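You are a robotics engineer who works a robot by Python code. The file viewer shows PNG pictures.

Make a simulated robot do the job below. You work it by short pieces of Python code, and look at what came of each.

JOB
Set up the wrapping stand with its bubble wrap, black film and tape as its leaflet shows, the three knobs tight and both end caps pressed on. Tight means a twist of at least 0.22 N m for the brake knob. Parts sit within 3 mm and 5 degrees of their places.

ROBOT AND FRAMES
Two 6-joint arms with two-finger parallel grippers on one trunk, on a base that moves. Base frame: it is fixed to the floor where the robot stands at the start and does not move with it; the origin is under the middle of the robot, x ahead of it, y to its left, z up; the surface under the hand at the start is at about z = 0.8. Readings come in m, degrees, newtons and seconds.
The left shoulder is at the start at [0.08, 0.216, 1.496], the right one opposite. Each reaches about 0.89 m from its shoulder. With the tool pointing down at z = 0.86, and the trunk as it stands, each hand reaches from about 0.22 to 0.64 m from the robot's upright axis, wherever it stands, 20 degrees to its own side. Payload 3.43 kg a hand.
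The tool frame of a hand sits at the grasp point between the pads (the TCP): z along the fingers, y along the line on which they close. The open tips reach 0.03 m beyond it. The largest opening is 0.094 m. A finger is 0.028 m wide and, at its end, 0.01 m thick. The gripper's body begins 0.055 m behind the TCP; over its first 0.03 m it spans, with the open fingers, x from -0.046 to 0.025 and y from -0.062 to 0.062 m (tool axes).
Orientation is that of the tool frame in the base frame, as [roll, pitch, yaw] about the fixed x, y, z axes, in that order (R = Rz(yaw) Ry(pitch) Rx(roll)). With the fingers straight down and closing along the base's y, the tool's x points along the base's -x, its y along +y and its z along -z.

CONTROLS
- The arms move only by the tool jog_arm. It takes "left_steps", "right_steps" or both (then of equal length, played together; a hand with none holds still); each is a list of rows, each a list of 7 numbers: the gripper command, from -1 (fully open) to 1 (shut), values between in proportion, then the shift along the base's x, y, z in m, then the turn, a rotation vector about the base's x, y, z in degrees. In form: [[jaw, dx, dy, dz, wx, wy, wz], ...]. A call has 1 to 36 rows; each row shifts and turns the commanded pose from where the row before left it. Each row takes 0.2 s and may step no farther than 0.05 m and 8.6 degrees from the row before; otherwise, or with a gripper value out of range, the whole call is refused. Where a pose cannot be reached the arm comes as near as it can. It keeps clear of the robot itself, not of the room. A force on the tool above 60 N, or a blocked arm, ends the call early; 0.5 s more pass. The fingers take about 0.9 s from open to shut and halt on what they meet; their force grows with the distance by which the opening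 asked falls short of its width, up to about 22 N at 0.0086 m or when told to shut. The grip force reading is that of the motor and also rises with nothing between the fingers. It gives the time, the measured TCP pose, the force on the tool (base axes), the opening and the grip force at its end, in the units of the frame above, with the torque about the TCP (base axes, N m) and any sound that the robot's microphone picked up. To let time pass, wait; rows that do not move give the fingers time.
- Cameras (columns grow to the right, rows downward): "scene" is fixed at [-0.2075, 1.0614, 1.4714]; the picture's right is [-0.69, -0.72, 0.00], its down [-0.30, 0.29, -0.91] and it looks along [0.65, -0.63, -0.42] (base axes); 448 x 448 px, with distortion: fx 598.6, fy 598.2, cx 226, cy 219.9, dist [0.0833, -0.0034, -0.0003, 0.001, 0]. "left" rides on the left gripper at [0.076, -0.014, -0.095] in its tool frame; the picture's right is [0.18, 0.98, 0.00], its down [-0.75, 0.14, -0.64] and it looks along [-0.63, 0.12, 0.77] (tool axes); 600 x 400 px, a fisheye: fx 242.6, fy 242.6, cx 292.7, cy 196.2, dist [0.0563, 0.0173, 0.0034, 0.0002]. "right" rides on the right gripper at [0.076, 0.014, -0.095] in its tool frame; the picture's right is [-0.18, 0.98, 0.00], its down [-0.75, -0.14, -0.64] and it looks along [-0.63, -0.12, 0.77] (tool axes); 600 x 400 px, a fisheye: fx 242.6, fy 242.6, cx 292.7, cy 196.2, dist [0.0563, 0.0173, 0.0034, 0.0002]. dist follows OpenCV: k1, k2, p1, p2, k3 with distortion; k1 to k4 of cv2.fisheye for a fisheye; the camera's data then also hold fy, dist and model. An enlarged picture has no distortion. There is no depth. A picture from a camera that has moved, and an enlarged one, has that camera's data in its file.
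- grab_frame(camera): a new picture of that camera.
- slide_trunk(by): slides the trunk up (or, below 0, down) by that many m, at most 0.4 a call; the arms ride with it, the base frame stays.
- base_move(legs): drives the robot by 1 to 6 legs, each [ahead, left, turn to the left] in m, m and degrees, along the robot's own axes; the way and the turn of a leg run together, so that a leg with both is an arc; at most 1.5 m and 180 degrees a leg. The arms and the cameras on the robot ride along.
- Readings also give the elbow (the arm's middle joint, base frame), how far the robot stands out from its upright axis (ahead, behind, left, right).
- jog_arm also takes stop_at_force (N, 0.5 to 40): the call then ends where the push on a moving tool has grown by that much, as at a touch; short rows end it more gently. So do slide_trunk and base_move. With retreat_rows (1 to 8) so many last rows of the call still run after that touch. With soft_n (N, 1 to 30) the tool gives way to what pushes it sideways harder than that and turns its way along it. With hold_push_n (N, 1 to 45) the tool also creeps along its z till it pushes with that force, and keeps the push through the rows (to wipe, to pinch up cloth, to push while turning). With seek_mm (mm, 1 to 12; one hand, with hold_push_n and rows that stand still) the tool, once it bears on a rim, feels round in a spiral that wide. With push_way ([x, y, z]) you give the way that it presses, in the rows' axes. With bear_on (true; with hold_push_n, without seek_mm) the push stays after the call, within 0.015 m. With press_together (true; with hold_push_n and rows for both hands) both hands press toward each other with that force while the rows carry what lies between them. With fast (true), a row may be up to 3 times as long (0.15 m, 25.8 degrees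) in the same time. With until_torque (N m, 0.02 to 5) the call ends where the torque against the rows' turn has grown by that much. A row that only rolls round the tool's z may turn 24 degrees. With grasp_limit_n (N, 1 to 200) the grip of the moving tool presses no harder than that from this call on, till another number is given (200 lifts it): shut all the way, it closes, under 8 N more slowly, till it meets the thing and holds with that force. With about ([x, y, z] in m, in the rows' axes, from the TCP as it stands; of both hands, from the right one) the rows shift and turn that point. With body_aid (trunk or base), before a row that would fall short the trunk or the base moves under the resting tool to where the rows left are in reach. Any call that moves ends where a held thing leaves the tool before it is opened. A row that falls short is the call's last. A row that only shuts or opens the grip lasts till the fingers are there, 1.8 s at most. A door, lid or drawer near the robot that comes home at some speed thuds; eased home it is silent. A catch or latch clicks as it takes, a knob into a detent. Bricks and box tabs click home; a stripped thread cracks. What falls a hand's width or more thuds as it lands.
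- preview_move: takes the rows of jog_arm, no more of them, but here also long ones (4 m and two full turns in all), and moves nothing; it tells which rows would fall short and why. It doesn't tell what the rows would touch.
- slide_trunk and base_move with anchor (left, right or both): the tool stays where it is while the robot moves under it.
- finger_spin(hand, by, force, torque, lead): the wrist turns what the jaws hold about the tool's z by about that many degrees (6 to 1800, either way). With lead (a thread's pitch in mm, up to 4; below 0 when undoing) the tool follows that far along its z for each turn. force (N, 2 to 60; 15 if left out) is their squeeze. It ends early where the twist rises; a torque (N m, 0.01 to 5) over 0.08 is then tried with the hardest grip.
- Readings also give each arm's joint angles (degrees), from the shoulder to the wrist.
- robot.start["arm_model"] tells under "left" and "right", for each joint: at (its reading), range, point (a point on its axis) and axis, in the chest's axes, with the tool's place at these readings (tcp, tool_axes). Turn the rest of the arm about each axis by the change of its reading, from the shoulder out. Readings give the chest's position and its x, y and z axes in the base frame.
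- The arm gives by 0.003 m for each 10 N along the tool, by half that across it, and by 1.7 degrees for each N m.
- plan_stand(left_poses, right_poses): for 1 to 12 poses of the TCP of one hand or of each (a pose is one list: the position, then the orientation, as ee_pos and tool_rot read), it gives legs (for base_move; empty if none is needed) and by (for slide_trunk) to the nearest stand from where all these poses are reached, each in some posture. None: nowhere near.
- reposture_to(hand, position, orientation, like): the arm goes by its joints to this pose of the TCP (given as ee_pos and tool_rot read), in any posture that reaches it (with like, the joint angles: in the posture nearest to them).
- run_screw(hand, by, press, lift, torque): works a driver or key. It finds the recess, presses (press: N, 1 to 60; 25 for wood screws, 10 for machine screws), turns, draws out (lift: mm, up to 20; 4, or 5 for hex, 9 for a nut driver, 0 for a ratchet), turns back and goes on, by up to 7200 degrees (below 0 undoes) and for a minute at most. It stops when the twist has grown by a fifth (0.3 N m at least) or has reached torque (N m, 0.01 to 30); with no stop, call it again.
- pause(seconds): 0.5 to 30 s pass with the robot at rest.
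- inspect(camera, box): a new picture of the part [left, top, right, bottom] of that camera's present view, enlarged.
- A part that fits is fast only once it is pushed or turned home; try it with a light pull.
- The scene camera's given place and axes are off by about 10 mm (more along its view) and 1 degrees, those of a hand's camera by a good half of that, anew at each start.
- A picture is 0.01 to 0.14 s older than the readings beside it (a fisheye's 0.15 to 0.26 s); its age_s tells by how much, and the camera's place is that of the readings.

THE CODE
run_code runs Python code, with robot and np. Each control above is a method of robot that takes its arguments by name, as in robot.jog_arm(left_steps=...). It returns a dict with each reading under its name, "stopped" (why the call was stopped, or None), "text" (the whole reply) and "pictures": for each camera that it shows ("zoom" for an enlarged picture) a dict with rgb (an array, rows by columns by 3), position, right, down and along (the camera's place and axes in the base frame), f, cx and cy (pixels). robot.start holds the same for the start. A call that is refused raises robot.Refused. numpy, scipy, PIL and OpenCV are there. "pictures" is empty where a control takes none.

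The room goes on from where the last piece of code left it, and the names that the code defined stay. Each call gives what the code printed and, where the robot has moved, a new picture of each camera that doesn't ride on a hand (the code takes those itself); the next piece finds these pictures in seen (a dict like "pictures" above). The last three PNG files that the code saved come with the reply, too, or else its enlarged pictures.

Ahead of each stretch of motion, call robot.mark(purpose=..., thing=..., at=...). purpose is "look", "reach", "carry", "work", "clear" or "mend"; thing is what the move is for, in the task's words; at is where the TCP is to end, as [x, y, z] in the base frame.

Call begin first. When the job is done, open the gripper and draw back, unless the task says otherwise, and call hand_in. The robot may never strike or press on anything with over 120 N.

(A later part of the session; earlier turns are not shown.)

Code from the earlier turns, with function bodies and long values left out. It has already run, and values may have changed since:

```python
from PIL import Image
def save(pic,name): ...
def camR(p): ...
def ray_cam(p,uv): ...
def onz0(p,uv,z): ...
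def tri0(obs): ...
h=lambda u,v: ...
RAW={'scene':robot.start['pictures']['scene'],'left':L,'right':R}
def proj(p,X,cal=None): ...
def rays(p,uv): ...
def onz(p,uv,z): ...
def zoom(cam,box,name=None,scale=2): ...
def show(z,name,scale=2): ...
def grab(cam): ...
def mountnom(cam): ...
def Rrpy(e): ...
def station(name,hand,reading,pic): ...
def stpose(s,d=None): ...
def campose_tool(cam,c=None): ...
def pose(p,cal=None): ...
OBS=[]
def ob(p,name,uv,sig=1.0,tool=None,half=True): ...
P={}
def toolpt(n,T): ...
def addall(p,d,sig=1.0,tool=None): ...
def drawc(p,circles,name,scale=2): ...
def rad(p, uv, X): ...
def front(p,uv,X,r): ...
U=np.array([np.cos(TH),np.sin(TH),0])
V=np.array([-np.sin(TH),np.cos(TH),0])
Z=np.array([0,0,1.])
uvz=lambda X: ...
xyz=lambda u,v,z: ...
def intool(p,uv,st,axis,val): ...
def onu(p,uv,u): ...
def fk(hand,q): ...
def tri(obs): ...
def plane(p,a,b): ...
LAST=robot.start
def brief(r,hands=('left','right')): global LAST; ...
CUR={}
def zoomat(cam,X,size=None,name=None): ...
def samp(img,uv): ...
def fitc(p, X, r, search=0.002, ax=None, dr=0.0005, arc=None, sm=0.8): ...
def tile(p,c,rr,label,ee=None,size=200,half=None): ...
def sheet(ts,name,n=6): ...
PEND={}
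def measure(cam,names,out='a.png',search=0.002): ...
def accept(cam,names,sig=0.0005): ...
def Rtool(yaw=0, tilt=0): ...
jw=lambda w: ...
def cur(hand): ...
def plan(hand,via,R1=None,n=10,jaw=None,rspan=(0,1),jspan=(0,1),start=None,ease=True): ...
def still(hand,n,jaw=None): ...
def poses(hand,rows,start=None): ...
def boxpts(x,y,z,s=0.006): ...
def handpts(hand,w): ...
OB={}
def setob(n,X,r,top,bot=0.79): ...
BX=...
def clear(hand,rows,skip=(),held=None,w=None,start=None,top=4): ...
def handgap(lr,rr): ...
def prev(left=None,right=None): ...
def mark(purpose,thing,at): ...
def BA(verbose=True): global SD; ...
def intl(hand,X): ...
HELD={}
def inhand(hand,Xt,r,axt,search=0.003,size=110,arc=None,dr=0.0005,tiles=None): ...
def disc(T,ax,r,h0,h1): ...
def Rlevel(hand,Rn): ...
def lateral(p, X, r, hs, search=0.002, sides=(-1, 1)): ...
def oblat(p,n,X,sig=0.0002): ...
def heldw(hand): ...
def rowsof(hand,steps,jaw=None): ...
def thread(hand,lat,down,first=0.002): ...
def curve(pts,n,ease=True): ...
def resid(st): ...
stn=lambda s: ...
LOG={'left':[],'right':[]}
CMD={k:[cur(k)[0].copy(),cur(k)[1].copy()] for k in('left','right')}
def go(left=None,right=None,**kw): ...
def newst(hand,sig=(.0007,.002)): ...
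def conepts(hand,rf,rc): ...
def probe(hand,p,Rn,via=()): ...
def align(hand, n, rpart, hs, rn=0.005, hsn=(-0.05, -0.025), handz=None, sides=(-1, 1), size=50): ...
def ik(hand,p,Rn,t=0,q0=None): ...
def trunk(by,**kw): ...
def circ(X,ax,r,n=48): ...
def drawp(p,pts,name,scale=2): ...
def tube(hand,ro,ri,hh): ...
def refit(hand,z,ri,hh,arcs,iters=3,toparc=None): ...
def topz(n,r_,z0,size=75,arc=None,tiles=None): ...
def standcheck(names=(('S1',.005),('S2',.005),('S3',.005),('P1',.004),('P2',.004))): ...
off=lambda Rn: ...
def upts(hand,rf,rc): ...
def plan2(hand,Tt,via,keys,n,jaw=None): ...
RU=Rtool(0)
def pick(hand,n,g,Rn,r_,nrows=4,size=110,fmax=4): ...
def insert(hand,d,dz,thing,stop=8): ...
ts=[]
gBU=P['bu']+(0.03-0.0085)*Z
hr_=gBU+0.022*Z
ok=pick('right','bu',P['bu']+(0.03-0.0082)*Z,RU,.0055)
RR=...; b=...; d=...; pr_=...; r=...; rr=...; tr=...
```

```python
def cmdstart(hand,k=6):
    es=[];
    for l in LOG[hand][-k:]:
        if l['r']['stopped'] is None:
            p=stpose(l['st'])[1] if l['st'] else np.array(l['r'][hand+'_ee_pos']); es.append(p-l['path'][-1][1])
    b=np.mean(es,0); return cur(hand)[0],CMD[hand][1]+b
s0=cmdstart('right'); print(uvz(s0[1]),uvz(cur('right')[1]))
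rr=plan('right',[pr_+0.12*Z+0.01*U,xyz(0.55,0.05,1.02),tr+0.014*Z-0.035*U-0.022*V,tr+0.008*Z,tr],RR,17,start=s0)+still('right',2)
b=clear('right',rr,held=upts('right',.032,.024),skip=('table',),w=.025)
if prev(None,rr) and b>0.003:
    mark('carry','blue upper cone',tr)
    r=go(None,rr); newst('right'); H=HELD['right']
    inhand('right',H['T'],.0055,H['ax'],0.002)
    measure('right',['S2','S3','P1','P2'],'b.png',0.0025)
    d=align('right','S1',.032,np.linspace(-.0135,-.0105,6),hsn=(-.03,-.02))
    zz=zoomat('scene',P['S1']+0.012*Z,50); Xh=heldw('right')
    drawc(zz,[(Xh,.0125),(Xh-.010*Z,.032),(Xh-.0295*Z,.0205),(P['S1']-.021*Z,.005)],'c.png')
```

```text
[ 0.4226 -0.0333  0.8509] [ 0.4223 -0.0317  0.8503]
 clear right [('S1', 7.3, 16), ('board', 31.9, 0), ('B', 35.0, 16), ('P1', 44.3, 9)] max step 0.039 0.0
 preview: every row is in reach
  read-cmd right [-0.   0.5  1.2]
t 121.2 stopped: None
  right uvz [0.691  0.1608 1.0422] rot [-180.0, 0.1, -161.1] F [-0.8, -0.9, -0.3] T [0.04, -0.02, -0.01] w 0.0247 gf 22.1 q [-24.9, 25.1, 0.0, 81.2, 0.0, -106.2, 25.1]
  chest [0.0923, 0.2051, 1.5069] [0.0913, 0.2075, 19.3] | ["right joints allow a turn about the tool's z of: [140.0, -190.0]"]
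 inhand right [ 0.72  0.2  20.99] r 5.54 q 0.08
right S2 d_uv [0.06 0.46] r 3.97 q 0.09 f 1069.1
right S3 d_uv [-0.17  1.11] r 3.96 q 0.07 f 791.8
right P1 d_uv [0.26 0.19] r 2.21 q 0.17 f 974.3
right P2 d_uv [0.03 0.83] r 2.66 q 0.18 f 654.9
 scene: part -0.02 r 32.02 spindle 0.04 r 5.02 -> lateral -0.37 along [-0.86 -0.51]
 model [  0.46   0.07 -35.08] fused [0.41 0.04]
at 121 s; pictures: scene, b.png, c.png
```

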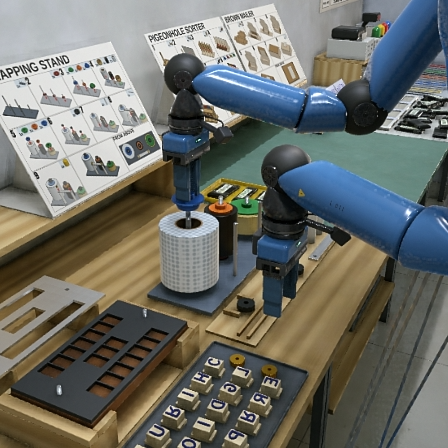

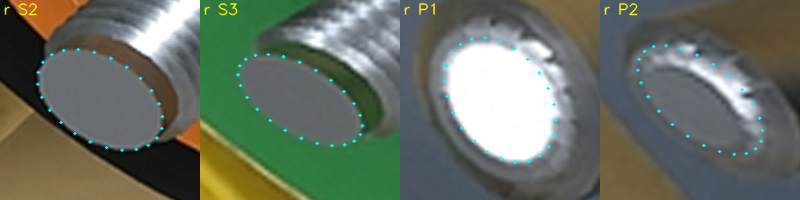

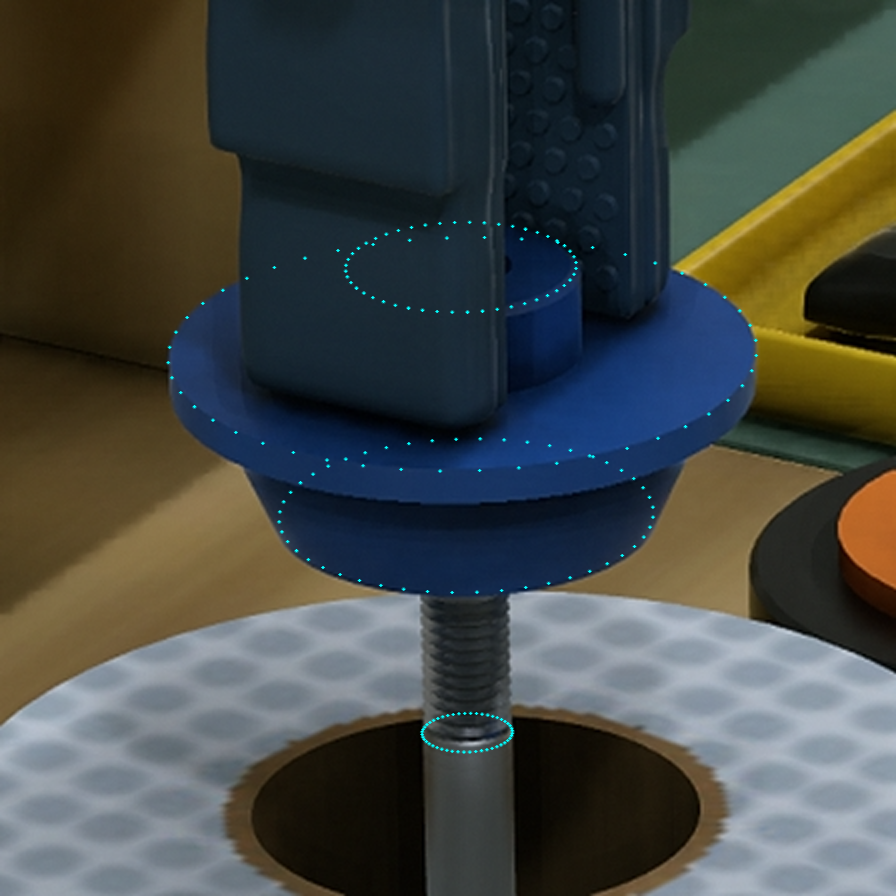

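```python
accept('right',['S2','S3'],0.0007); accept('right',['P1'],0.001); BA(False)
d=align('right','S1',.032,np.linspace(-.0135,-.0105,6),hsn=(-.03,-.02))
r=insert('right',d,heldw('right')[2]-(0.9549+0.014+0.0008),'blue upper cone')
if r['stopped'] is None and np.linalg.norm(r['right_ft_force'])<8:
    mark('clear','blue upper cone',cur('right')[1])
    r=go(None,still('right',2,jw(0.046)))
ts=[]; topz('S1',.032,.9589,tiles=ts); sheet(ts,'a.png')
zoomat('scene',P['k1'],40,'b.png')
zoomat('left',P['k1'],60,'c.png')
```

```text
scene: part -0.2 r 32.01 spindle 0.04 r 5.02 -> lateral -0.37 along [-0.86 -0.51]
 model [  0.68   0.05 -35.36] fused [ 0.49 -0.06]
  read-cmd right [0. 0. 0.]
t 123.7 stopped: stopped in row 10 (right hand): the force on the tool changed by as much as was asked; the commanded pose now lies on the row's line, as far along as the tool got
  right uvz [0.6918 0.1606 1.0176] rot [-180.0, 0.0, -161.1] F [0.3, -0.6, -0.3] T [-0.03, -0.01, -0.03] w 0.0247 gf 21.8 q [-24.8, 24.8, 0.0, 77.2, 0.0, -101.9, 25.0]
  chest [0.0921, 0.2051, 1.5068] [0.0914, 0.2075, 19.3] | ["right joints allow a turn about the tool's z of: [140.0, -190.0]", "stopped in row 10 (right hand): the force on the tool changed by as much as was asked; the commanded pose now lies on the row's line, as far along as the tool got"]
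 top S1 z 0.9571 lateral mm 4.35 r 31.33 q 1.23
at 124 s; pictures: scene, a.png, b.png, c.png
```

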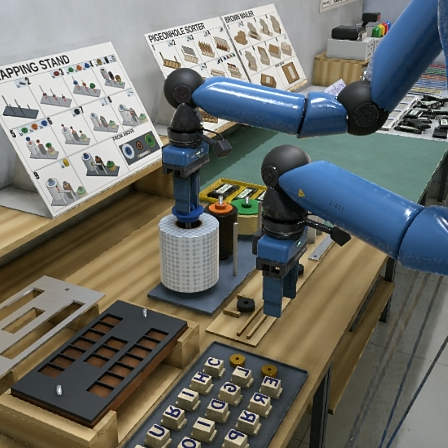

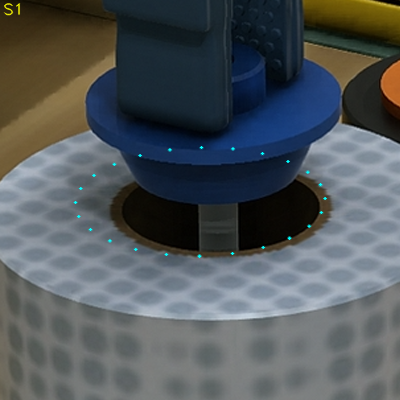

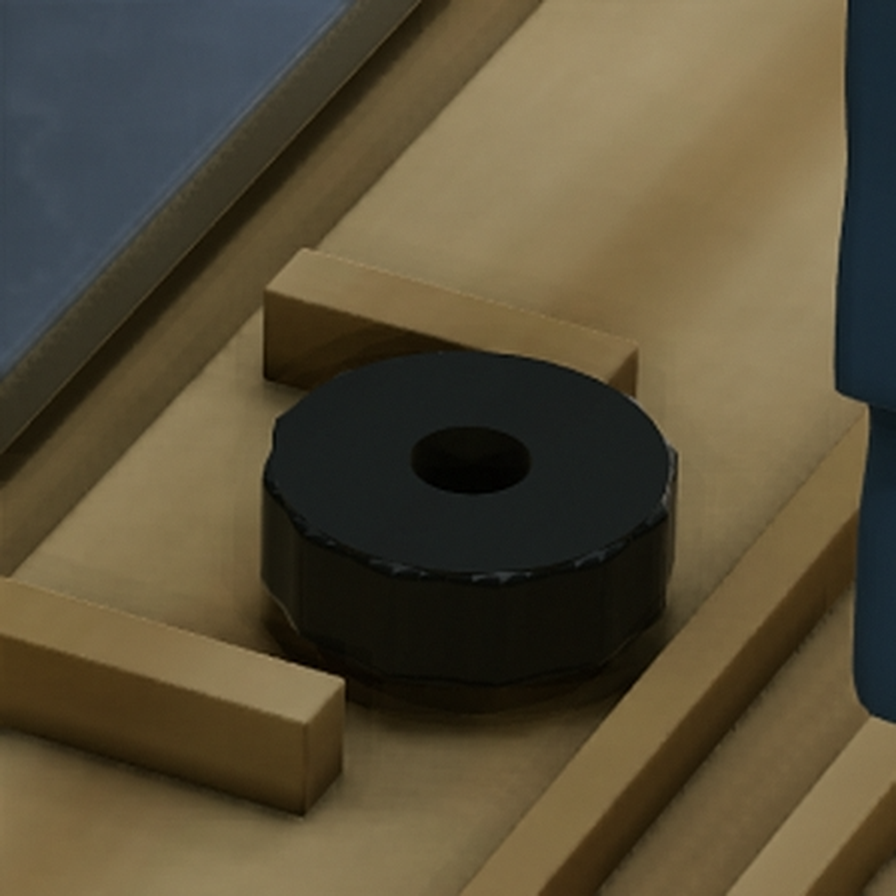

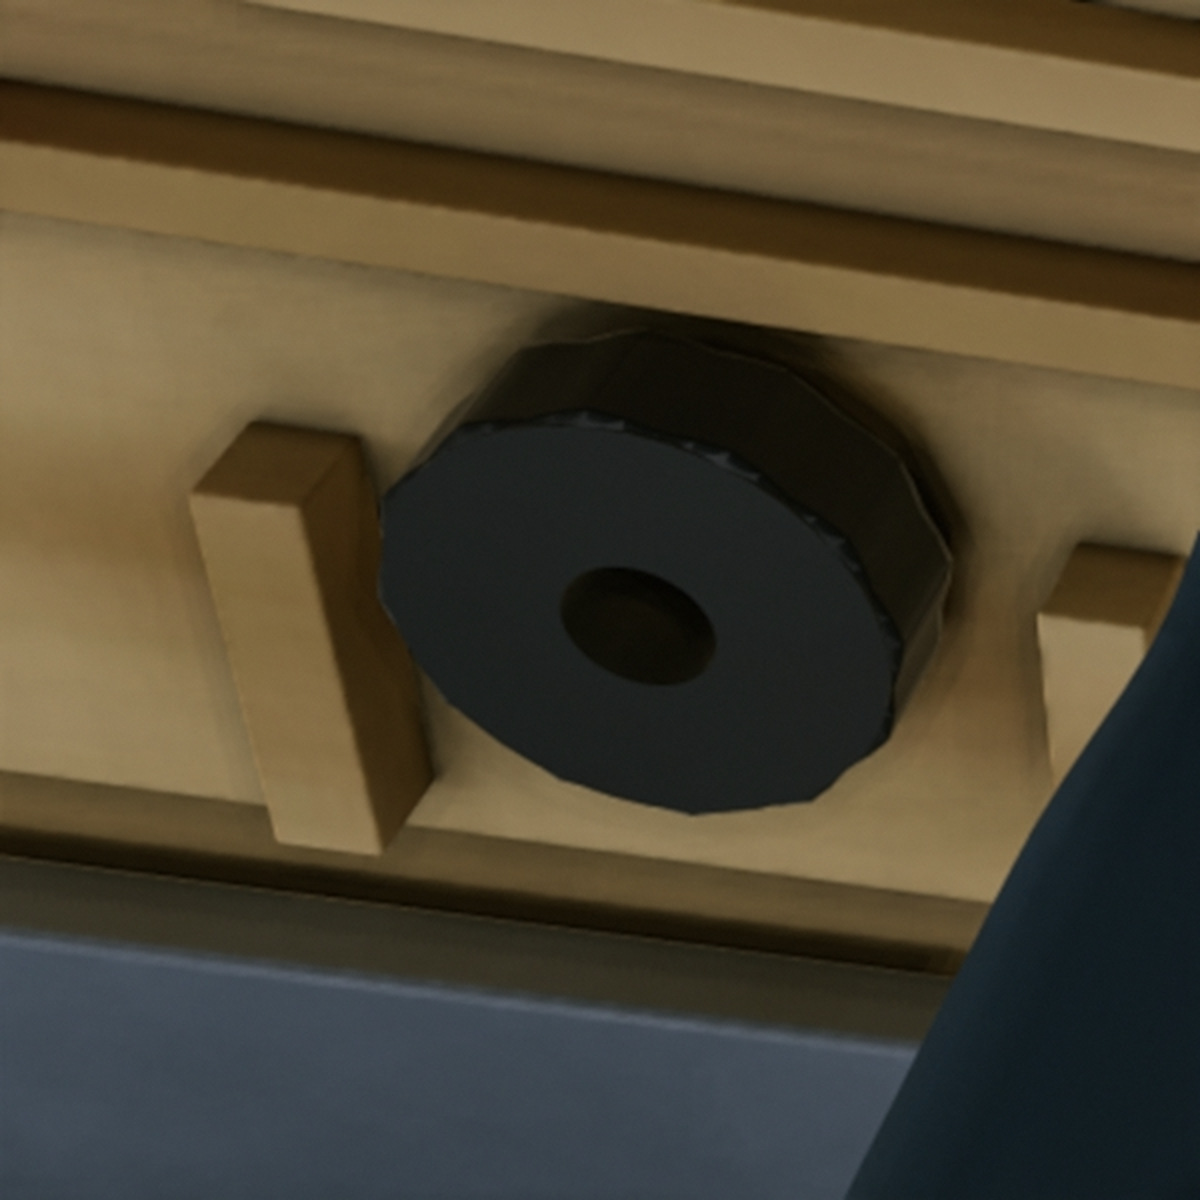

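```python
newst('right'); H=HELD['right']; ts=[]
T=inhand('right',H['T'],.0055,H['ax'],0.002,tiles=ts); sheet(ts,'a.png')
measure('right',['S2','S3','P1'],'b.png',0.0025); accept('right',['S2','S3'],0.0007); accept('right',['P1'],0.001); BA(False)
d=align('right','S1',.032,np.linspace(-.0135,-.0105,6),hsn=(-.036,-.028))
```

```text
inhand right [ 0.64  0.19 20.99] r 5.53 q 0.14
right S2 d_uv [0.48 0.65] r 3.96 q 0.1 f 1022.4
right S3 d_uv [0.52 0.06] r 4.37 q 0.52 f 747.0
right P1 d_uv [0.56 0.56] r 2.18 q 0.13 f 957.8
 scene: part -0.28 r 31.97 spindle 0.04 r 5.03 -> lateral 0.4 along [-0.86 -0.51]
 model [ -0.2    0.17 -10.46] fused [-0.44  0.02]
at 124 s; pictures: a.png, b.png
```

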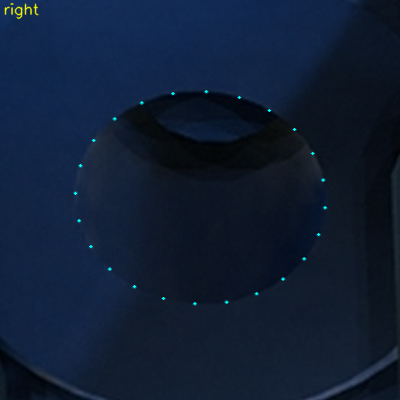

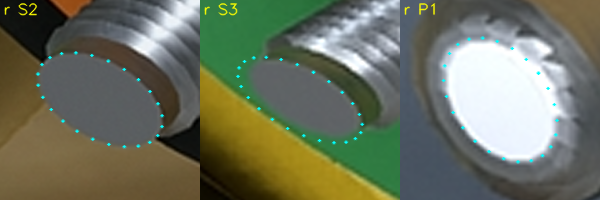

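```python
OBS[:]=[o for o in OBS if not(o['n']=='S3' and o['st']==CUR['right'])]
dz=heldw('right')[2]-(0.9549+0.014+0.0008); print(dz)
st_=[.0015,.002,.003]+[(dz-0.0065-0.0055)/3]*3+[.003,.0025]
rr=rowsof('right',[d]+[-s*Z for s in st_])
r=go(None,rr,stop_at_force=8)
if r['stopped'] is None and np.linalg.norm(r['right_ft_force'])<8:
    mark('clear','blue upper cone',cur('right')[1])
    r=go(None,still('right',2,jw(0.046)))
ts=[]; topz('S1',.032,.9589,tiles=ts); sheet(ts,'a.png')
```

```text
0.026315570325264992
  read-cmd right [-0.9 -0.5 -0.5]
t 125.9 stopped: None
  right uvz [0.6905 0.1601 0.9908] rot [179.9, 0.3, -160.9] F [0.5, 1.3, -0.2] T [0.09, -0.06, 0.02] w 0.0247 gf 21.2 q [-24.9, 24.1, 0.0, 73.5, 0.0, -97.4, 25.0]
  chest [0.092, 0.2053, 1.5061] [0.0914, 0.2075, 19.3] | ["right joints allow a turn about the tool's z of: [140.0, -190.0]"]
  read-cmd right [-0.8 -0.6 -0.9]
t 126.8 stopped: None
  right uvz [0.6905 0.16   0.9904] rot [179.9, 0.2, -161.1] F [0.4, 0.3, 0.7] T [0.01, -0.04, 0.0] w 0.046 gf 0.0 q [-24.9, 24.2, 0.0, 73.3, 0.0, -97.3, 25.1]
  chest [0.0918, 0.2049, 1.506] [0.0914, 0.2074, 19.3] | ["right joints allow a turn about the tool's z of: [140.0, -190.0]"]
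 top S1 z 0.9589 lateral mm -0.58 r 31.89 q 0.44
at 127 s; pictures: scene, a.png
```

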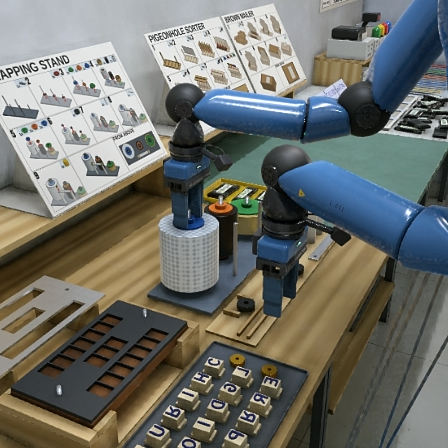

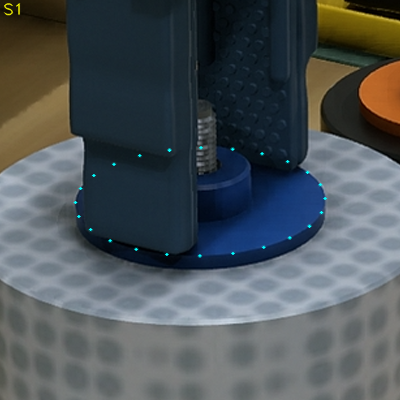

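```python
newst('left'); Rt,pt=cur('left')
zz=zoom('scene',[250,200,360,310]); 
cp=campose_tool('left')[1]; print(cp)
box=lambda x,y,z:np.array([[a,b,c] for a in x for b in y for c in z])
drawp(zz,[pt+box((.05,.1),(-.039,.011),(-.135,-.085))@Rt.T,pt+box((-.046,.025),(-.052,.052),(-.125,-.055))@Rt.T,[pt+Rt@cp]],'a.png')
measure('scene',['k1','k2','k3','r1','r2','c1','c2','b1','b2'],'b.png',0.003)
```

```text
[ 0.073  -0.0159 -0.0893]
scene k1 d_uv [0.05 0.23] r 5.21 q 0.07 f 3582.6
scene k2 d_uv [0.1  3.21] r 4.81 q 1.16 f 3578.7
scene k3 d_uv [1.27 3.4 ] r 5.87 q 1.03 f 3574.9
scene r1 d_uv [1.22 3.11] r 10.53 q 0.92 f 3578.7
scene r2 d_uv [-0.27  3.01] r 10.49 q 0.86 f 3582.6
scene c1 d_uv [-3.2   3.57] r 3.79 q 0.67 f 3578.7
scene c2 d_uv [-3.09 -2.71] r 4.02 q 0.9 f 3578.7
scene b1 d_uv [-0.81  0.05] r 4.58 q 0.19 f 3582.6
scene b2 d_uv [0.57 2.22] r 3.78 q 0.62 f 3578.7
at 127 s; pictures: a.png, b.png
```

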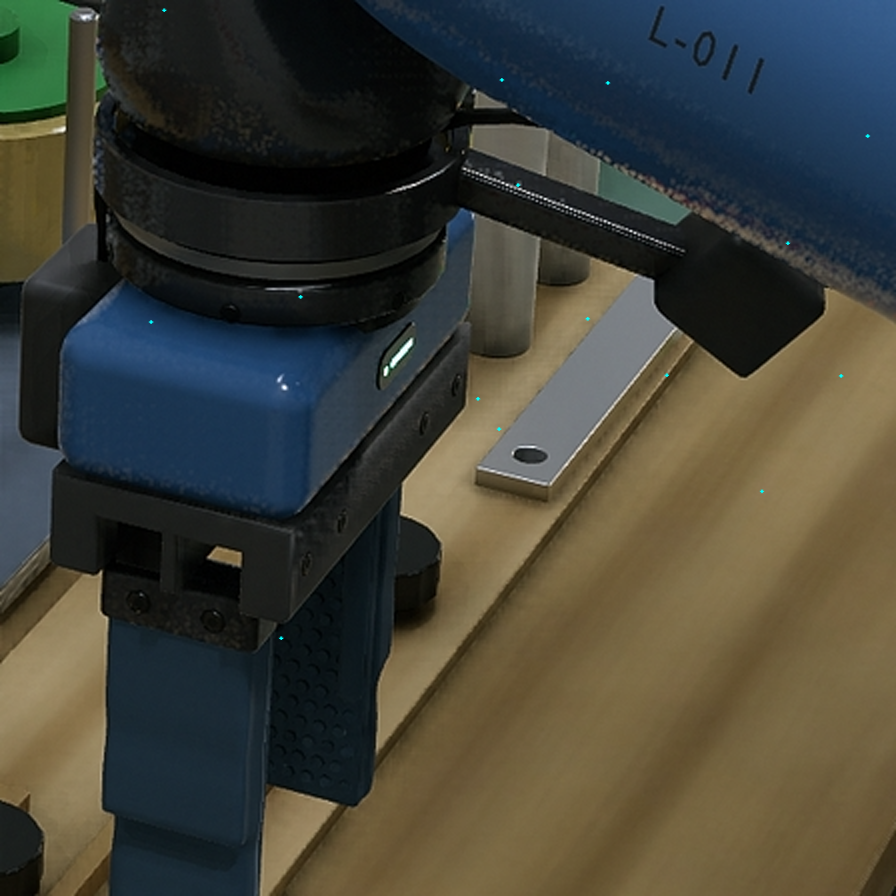

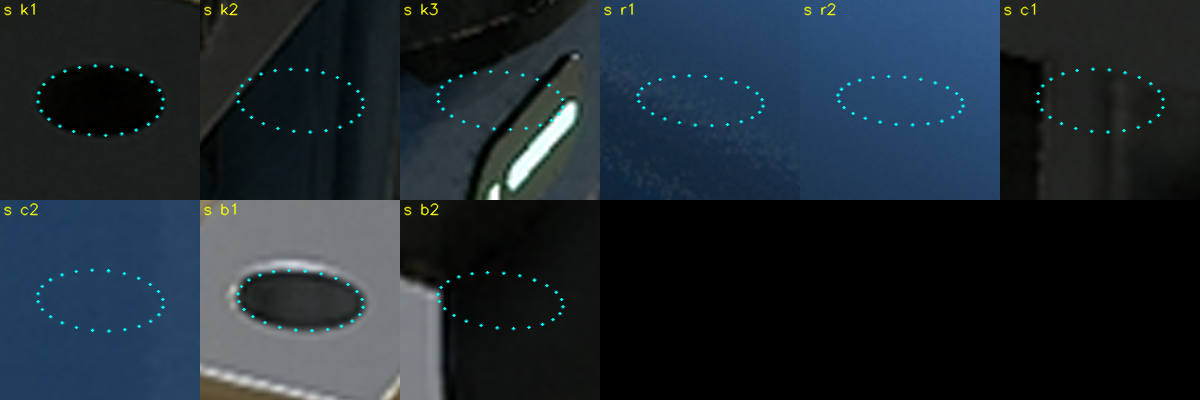

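```python
accept('scene',['k1'],0.0002); PEND.clear(); BA(False)
setob('U1',P['S1'],.032,.959); setob('H1',P['S1'],.0125,.969)
for n in('k1','k2','k3','c1','c2','r1','r2'): c,r_,t_,b_=OB[n]; OB[n]=(P[n][:2].copy(),r_,P[n][2],b_); print(n,uvz(P[n]))
BX.pop('blocks'); BX['blkA']=(.5365,.578,.143,.150,.815); BX['blkB']=(.5365,.578,.211,.218,.815); BX['bar']=(.489,.511,-.219,-.066,.812); BX['rails']=(.501,.529,.096,.268,.813)
RK1=Rtool(90); gK1=P['k1']+(0.03-0.0078)*Z; hl=gK1+0.02*Z
RK3=Rtool(70); gK3=P['k3']+(0.03-0.0085)*Z; hr_=gK3+0.022*Z-0.007*RK3[:,0]
pl=cur('left')[1]; pr_=cur('right')[1]
rr=plan('right',[pr_+0.06*Z,xyz(0.63,0.05,1.04),xyz(0.56,-0.09,1.0),hr_+0.06*Z,hr_],RK3,17,jw(0.05),rspan=(0.2,0.8))+still('right',2,jw(.05))
lr=still('left',4,jw(.05))+plan('left',[xyz(0.52,0.23,0.95),hl+0.04*Z,hl],RK1,13,jw(0.05))+still('left',2,jw(.05))
a=clear('left',lr,top=5); b=clear('right',rr,top=7); g_=handgap(lr,rr); print(g_)
if prev(lr,rr) and min(a,b)>0.003 and g_>0.03:
    mark('reach','knobs',gK3)
    r=go(lr,rr)
    newst('left');newst('right')
    measure('left',['k1','y2','P1'],'a.png',0.003)
    measure('right',['k3','c2','k2','c1','b1','r1','r2'],'b.png',0.003)
    Image.fromarray(np.vstack([RAW['left']['rgb'],RAW['right']['rgb']])).save('c.png')
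```

```text
k1 [0.5505 0.1808 0.8224]
k2 [0.5152 0.0027 0.8223]
k3 [ 0.5525 -0.1132  0.8223]
c1 [0.5669 0.0205 0.8204]
c2 [ 0.567  -0.0297  0.8203]
r1 [ 0.5371 -0.1542  0.915 ]
r2 [ 0.5373 -0.2071  0.915 ]
 clear left [('k1', 13.9, 16), ('rails', 21.6, 16), ('blkB', 25.5, 16), ('blkA', 25.8, 16), ('plate', 26.9, 16)] max step 0.026 8.3
 clear right [('U1', 3.8, 0), ('B', 7.8, 0), ('H1', 11.8, 1), ('S1', 13.5, 2), ('k3', 15.0, 16), ('r1', 15.9, 16), ('bar', 24.6, 16)] max step 0.04 8.2
0.124
 preview: every row is in reach
  read-cmd left [-1.8 -0.1 -1.2]
  read-cmd right [-0.7 -0.6 -0.1]
t 130.7 stopped: None
  left uvz [0.5497 0.1817 0.8642] rot [179.9, -0.1, -71.0] F [-0.3, 0.0, 0.3] T [-0.02, -0.02, 0.02] w 0.0496 gf 0.1 q [-32.0, 4.1, 0.0, 78.6, 0.1, -82.7, 121.9]
  right uvz [ 0.555  -0.1066  0.8666] rot [-179.9, -0.4, -91.0] F [0.2, -0.4, -0.3] T [0.01, 0.02, -0.02] w 0.0498 gf 0.1 q [9.6, -3.8, 0.0, 87.6, -0.3, -83.7, -79.4]
  chest [0.0922, 0.2038, 1.5074] [0.0914, 0.2075, 19.3] | ["left joints allow a turn about the tool's z of: [290.0, -50.0]", "right joints allow a turn about the tool's z of: [250.0, -90.0]"]
left k1 d_uv [0.31 0.11] r 5.29 q 0.06 f 1541.2
left y2 d_uv [ 3.09 -0.21] r 2.66 q 0.56 f 1307.6
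right k3 d_uv [-0.64 -0.65] r 5.39 q 0.23 f 1502.1
right c2 d_uv [0.27 0.66] r 4.85 q 0.69 f 1541.2
right k2 d_uv [-0.95  0.36] r 4.82 q 1.25 f 1332.9
right c1 d_uv [-0.04  2.05] r 4.13 q 0.78 f 1446.1
right b1 d_uv [-0.64 -0.19] r 4.92 q 0.31 f 1350.3
right r1 d_uv [-0.66 -0.59] r 11.05 q 0.62 f 1434.5
at 131 s; pictures: scene, a.png, b.png, c.png
```

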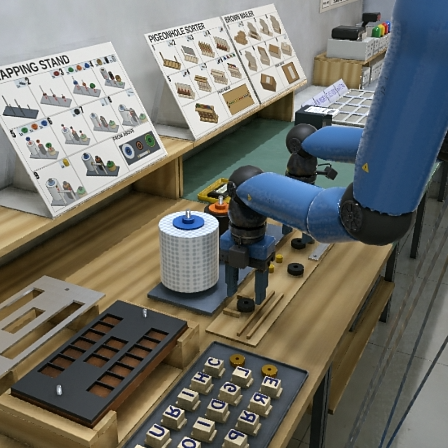

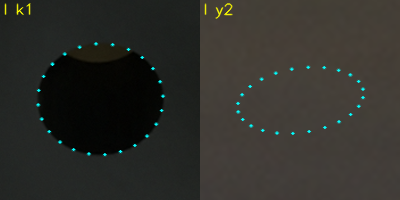

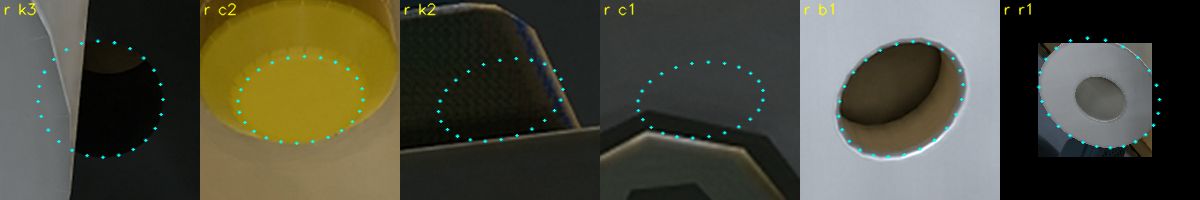

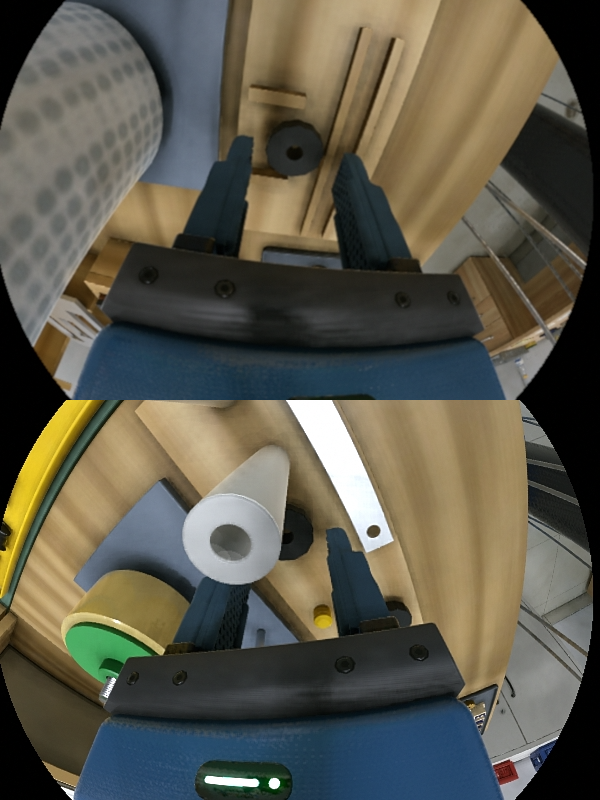

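```python
accept('left',['k1'],0.0006); accept('right',['k3','b1','r1'],0.0012); PEND.clear(); BA(False)
print(intl('left',P['k1'])*1e3,intl('right',P['k3'])*1e3,intl('right',P['r1'])*1e3)
setob('r1',P['r1'],.011,.915)
gK1=P['k1']+(0.03-0.0078)*Z; gK3=P['k3']+(0.03-0.0085)*Z
lr=plan('left',[gK1],RK1,5,jw(0.046)); rr=plan('right',[gK3+0.008*Z,gK3],RK3,5,jw(0.046))
a=clear('left',lr); b=clear('right',rr,top=6)
r=go(lr,rr)
newst('left');newst('right')
for hd,n in(('left','k1'),('right','k3')):
    inhand(hd,intl(hd,P[n]),.0053,cur(hd)[0].T@Z,0.003)
Image.fromarray(np.vstack([RAW['left']['rgb'],RAW['right']['rgb']])).save('c.png')
```

```text
[ 0.9326 -0.5897 42.1254] [ 6.8259  0.5214 43.9069] [ 51.244    0.8438 -48.5638]
 clear left [('rails', 1.6, 4), ('k1', 4.4, 2), ('board', 9.6, 4), ('table', 14.6, 4)] max step 0.006 0.0
 clear right [('k3', 4.4, 2), ('bar', 5.9, 4), ('r1', 7.8, 4), ('board', 8.7, 4), ('plate', 11.9, 4), ('r2', 13.7, 4)] max step 0.007 0.1
  read-cmd left [-1.5  0.5 -0.2]
  read-cmd right [-0.2 -1.8 -0. ]
t 132.6 stopped: None
  left uvz [0.5505 0.1813 0.8453] rot [179.9, -0.1, -71.0] F [-0.3, -0.7, -0.1] T [-0.02, -0.03, 0.0] w 0.0457 gf 0.1 q [-32.1, 5.3, 0.0, 73.4, 0.1, -78.7, 121.9]
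  right uvz [ 0.5527 -0.1143  0.8443] rot [179.9, 0.3, -91.0] F [-1.3, -0.1, -0.2] T [0.01, -0.01, 0.05] w 0.0457 gf 0.0 q [11.3, -2.9, 0.0, 82.5, 0.4, -79.7, -81.2]
  chest [0.092, 0.2039, 1.5074] [0.0913, 0.2075, 19.3] | ["left joints allow a turn about the tool's z of: [290.0, -50.0]", "right joints allow a turn about the tool's z of: [250.0, -90.0]"]
 inhand left [-0.74  0.25 23.32] r 5.34 q 0.07
 inhand right [-0.07  0.78 22.02] r 5.55 q 0.84
at 133 s; pictures: scene, c.png
```

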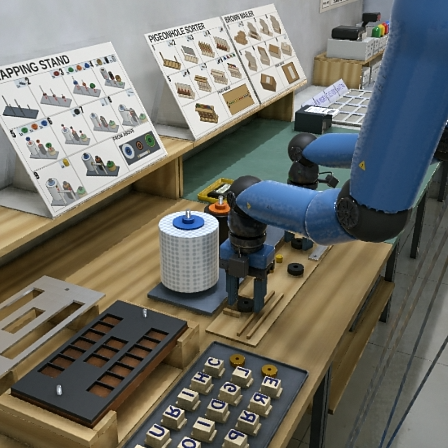

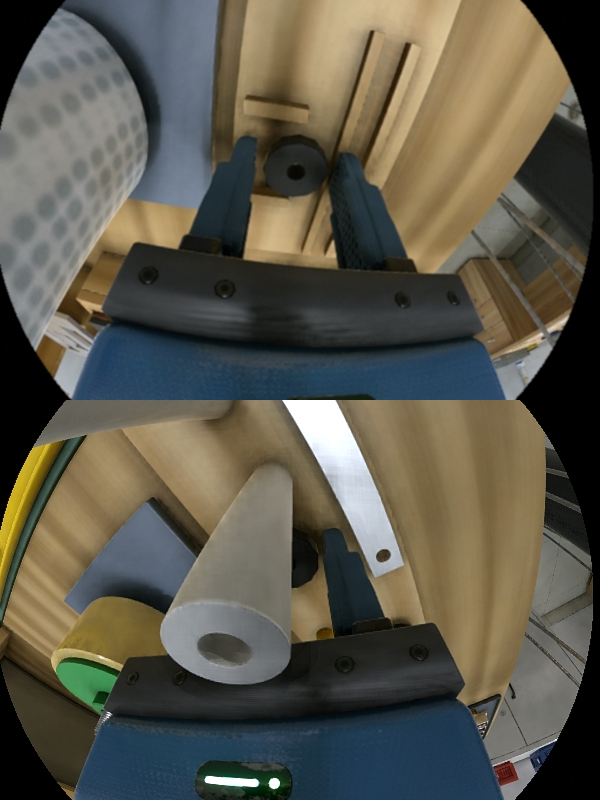

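```python
lr=rowsof('left',[-0.0006*RK1[:,0]],jw(.046))+still('left',2,1.0); rr=still('right',3,1.0)
r=go(lr,rr); newst('left');newst('right')
ax=cur('left')[0].T@Z; HELD['left']=dict(T=inhand('left',intl('left',P['k1']),.0053,ax,0.003),ax=ax)
ax=cur('right')[0].T@Z; T=intl('right',P['k3']); T[1]=0; HELD['right']=dict(T=T,ax=ax); print(T)
for n in('k1','k3'): OB.pop(n)
def kpts(hand): H=HELD[hand]; return np.r_[disc(H['T'],H['ax'],.0185,-.013,0),disc(H['T'],H['ax'],.012,-.0173,-.013)]
RL=Rlevel('left',RK1); RR=Rlevel('right',RK3); pl=cur('left')[1]; pr_=cur('right')[1]
tl=P['S1']+Z*(0.0173+0.005)-RL@HELD['left']['T']; tr=P['S3']+Z*(0.0173+0.005)-RR@HELD['right']['T']
lr=plan('left',[pl+0.15*Z,xyz(0.60,0.175,1.05),tl+0.02*Z-0.02*U,tl+0.007*Z,tl],RL,15,start=cmdstart('left'))+still('left',2)
rr=plan('right',[pr_+0.03*Z-0.008*RK3[:,0],pr_+0.13*Z-0.01*RK3[:,0],xyz(0.62,-0.108,0.99),tr+0.025*Z-0.015*U,tr+0.007*Z,tr],RR,15,start=cmdstart('right'))+still('right',2)
a=clear('left',lr,held=kpts('left'),skip=('board','table','rails'),w=.036); b=clear('right',rr,held=kpts('right'),skip=('board','table'),w=.036); g_=handgap(lr,rr); print(g_)
if 0.033<LAST['left_grip_width']<0.039 and 0.033<LAST['right_grip_width']<0.039 and prev(lr,rr) and min(a,b)>0.003 and g_>0.03:
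    mark('carry','knobs',tl)
    r=go(lr,rr); newst('left');newst('right'); ts=[]
    for hd in('left','right'):
        H=HELD[hd]; H['T']=inhand(hd,H['T'],.0053,H['ax'],0.002,tiles=ts)
    sheet(ts,'a.png')
    measure('left',['S2','P1'],'b.png',0.0025); measure('right',['S2','P2'],'c.png',0.0025)
```

```text
read-cmd left [-2.2 -0.6  1.9]
  read-cmd right [ 0.8  1.1 -0.2]
t 134.6 stopped: None
  left uvz [0.5498 0.1808 0.8474] rot [-179.6, 0.2, -71.0] F [0.3, 0.2, 1.6] T [0.0, -0.02, 0.0] w 0.0339 gf 21.8 q [-32.3, 5.0, 0.0, 73.8, -0.3, -78.6, 122.2]
  right uvz [ 0.5537 -0.1114  0.8441] rot [179.9, 0.3, -91.0] F [0.0, -0.8, 0.2] T [0.0, -0.03, 0.0] w 0.0333 gf 22.2 q [11.1, -2.8, 0.0, 82.3, 0.4, -79.6, -81.0]
  chest [0.0919, 0.2038, 1.5074] [0.0914, 0.2075, 19.3] | ["left joints allow a turn about the tool's z of: [290.0, -50.0]", "right joints allow a turn about the tool's z of: [250.0, -90.0]"]
 inhand left [-0.52  0.12 24.46] r 5.39 q 0.06
[0.0016 0.     0.021 ]
 clear left [('S1', 6.5, 14), ('blkB', 10.8, 0), ('blkA', 13.2, 0), ('plate', 23.0, 0)] max step 0.032 0.0
 clear right [('S3', 4.3, 14), ('r1', 9.5, 0), ('bar', 12.5, 0), ('r2', 14.4, 0)] max step 0.027 0.0
0.122
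 preview: every row is in reach
  read-cmd left [-1.3  0.1 -1.7]
  read-cmd right [ 0.  -0.9 -0.5]
t 138.1 stopped: None
  left uvz [0.6906 0.1606 1.0307] rot [-179.6, 0.2, -71.0] F [0.1, -0.1, 0.1] T [0.02, 0.01, 0.01] w 0.0339 gf 22.5 q [-25.8, 25.5, 0.0, 78.6, -0.3, -103.9, 115.6]
  right uvz [ 0.6915 -0.1161  0.952 ] rot [179.8, 0.3, -91.0] F [-0.2, 0.2, -0.2] T [0.0, 0.0, 0.0] w 0.0333 gf 21.9 q [8.2, 17.1, 0.0, 76.9, 0.4, -94.1, -78.1]
  chest [0.0921, 0.2039, 1.5074] [0.0913, 0.2075, 19.3] | ["left joints allow a turn about the tool's z of: [280.0, -50.0]", "right joints allow a turn about the tool's z of: [250.0, -90.0]"]
 inhand left [-0.49  0.1  24.46] r 5.39 q 0.05
 inhand right [ 0.63  0.09 21.  ] r 5.35 q 0.09
left P1 d_uv [0.12 0.22] r 2.52 q 0.22 f 919.5
right S2 d_uv [2.48 1.87] r 4.6 q 1.41 f 1201.4
right P2 d_uv [0.34 1.1 ] r 2.84 q 0.2 f 1187.6
at 138 s; pictures: scene, a.png, b.png, c.png
```

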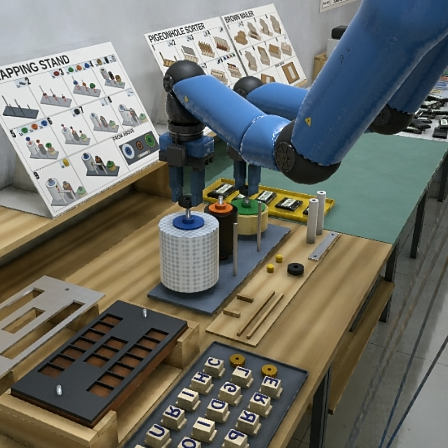

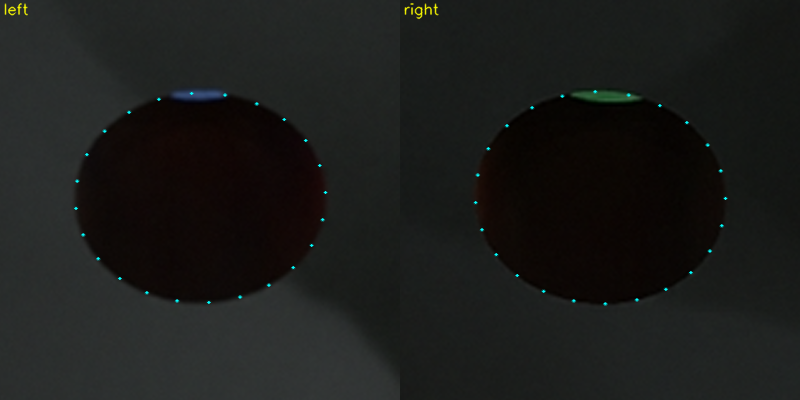

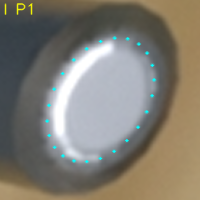

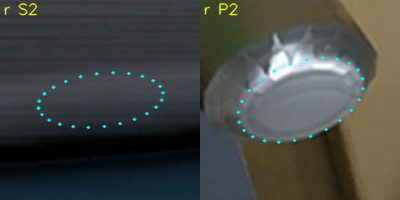

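```python
H=HELD['left']; cp=campose_tool('left')[1]; H['T']=cp+(H['T']-cp)*(0.0234-cp[2])/(H['T'][2]-cp[2]); print(H['T'])
ims=[]
for hd,n in(('left','S1'),('right','S3')):
    zz=zoomat('scene',P[n]+0.003*Z,36); Xh=heldw(hd); print(hd,uvz(P[n]-Xh)*1e3)
    drawc(zz,[(Xh,.0053),(Xh,.017),(Xh-.013*Z,.017),(P[n],.004),(P[n]-.0164*Z,.005)],hd+'.png')
    z=zoomat(hd,P[n]-0.02*Z,150); ims.append(z)
    drawc(z,[(P[n]-.0264*Z,.032 if n=='S1' else .045),(P[n]-.0164*Z,.0125)],'t.png',1.5); ims[-1]=np.array(Image.open('t.png'))
Image.fromarray(np.hstack(ims)).save('a.png')
```

```text
[ 0.0002 -0.0001  0.0234]
left [ -1.1187   0.3797 -22.5137]
right [ -0.9967  -1.1086 -22.0082]
at 138 s; pictures: right.png, t.png, a.png
```

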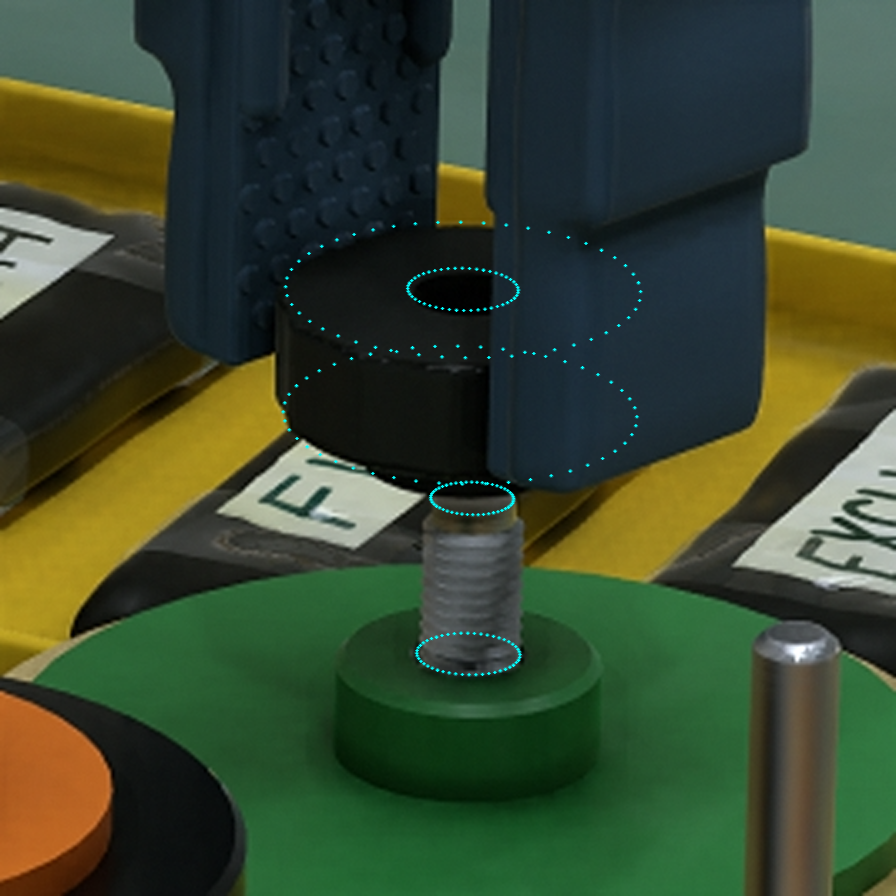

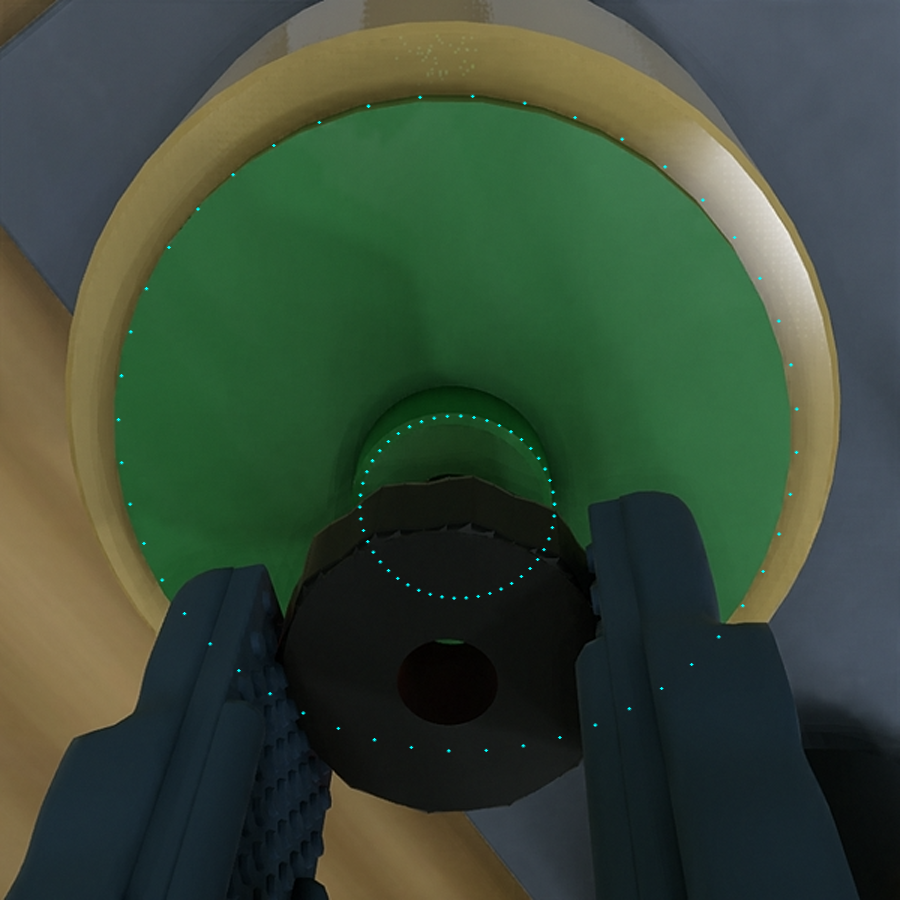

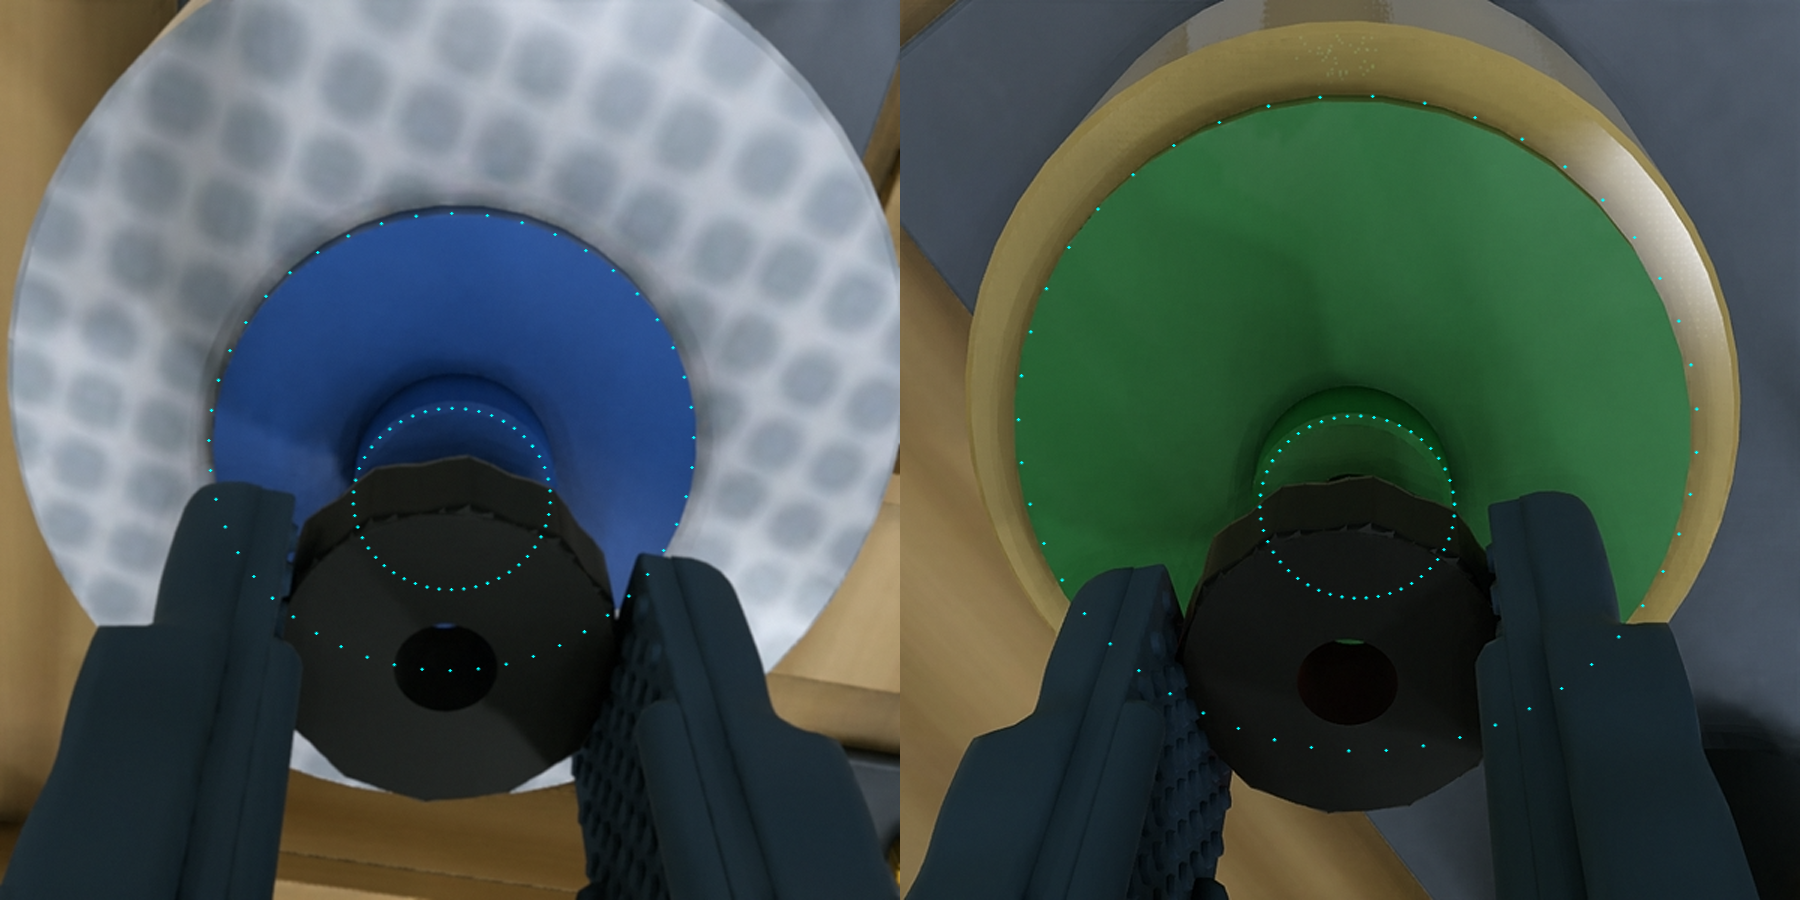

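```python
FL={'S1':.032,'S2':.026,'S3':.045}
def kalign(hand,n,tiles):
    Xh=heldw(hand); S=P[n]; A=[];b=[]; d0=(S-Xh)*[1,1,0]; Rt,pt=cur(hand)
    zz=zoomat('scene',S+0.003*Z,50); o=pose(zz)[1]; v=(S-o)*[1,1,0]; v/=np.linalg.norm(v); e=np.cross(v,Z)
    a0=np.degrees(np.arctan2(-e@V,-e@U))
    c,rr_,q,ee=fitc(zz,Xh,.0052,0.0015,dr=0,arc=[(a0-100,a0+100)] if abs((Rt[:,1]@U))>.5 else [(a0+110,a0+250)]); tiles.append(tile(zz,c,rr_,'scene '+hand,ee,400))
    o2,r2,_=lateral(zz,S,.005,np.linspace(-.012,-.005,12),0.0012); ds=(S-c)@e+o2
    print(' scene: hole off',(uvz(c-Xh)*1e3).round(2),'q',round(q,2),'spindle',round(o2*1e3,2),round(r2*1e3,2),'lateral',round(ds*1e3,2))
    A.append(e[:2]/.00025); b.append(ds/.00025)
    z=zoomat(hand,S-0.026*Z,170); a1=np.degrees(np.arctan2(Rt[:,0]@V,Rt[:,0]@U))
    c,rr_,q,ee=fitc(z,S-.0264*Z,FL[n],0.002,dr=0.0003,arc=[(a1-110,a1+110)]); tiles.append(tile(z,c,rr_,hand,ee,400))
    dh=(c-Xh)*[1,1,0]; print(' hand: flange off',(uvz(c-S)[:2]*1e3).round(2),'r',round(rr_*1e3,2),'q',round(q,2))
    for vec,s in((Rt[:,1],.0004),(Rt[:,0],.0007)): A.append(vec[:2]/s); b.append(dh@vec/s)
    A+=[np.array([1,0])/.0007,np.array([0,1])/.0007]; b+=list(d0[:2]/.0007)
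    d=np.r_[np.linalg.lstsq(np.array(A),np.array(b),rcond=None)[0],0]
    print(' model',(uvz(S-Xh)*1e3).round(2),'hand',(uvz(dh)[:2]*1e3).round(2),'fused',(uvz(d)[:2]*1e3).round(2)); return d
ts=[]; dL=kalign('left','S1',ts); dR=kalign('right','S3',ts); sheet(ts,'a.png',2)
```

```text
scene: hole off [ 0.18 -0.54  0.  ] q 0.26 spindle 0.04 4.81 lateral 0.68
 hand: flange off [-0.29 -1.03] r 31.88 q 0.49
 model [ -1.12   0.38 -22.51] hand [-1.41 -0.65] fused [-1.08  0.18]
 scene: hole off [-0.83  0.88  0.  ] q 0.16 spindle 0.15 4.93 lateral 1.14
 hand: flange off [ 0.81 -0.07] r 44.9 q 0.21
 model [ -1.    -1.11 -22.01] hand [-0.18 -1.18] fused [-0.55 -1.36]
at 138 s; pictures: a.png
```

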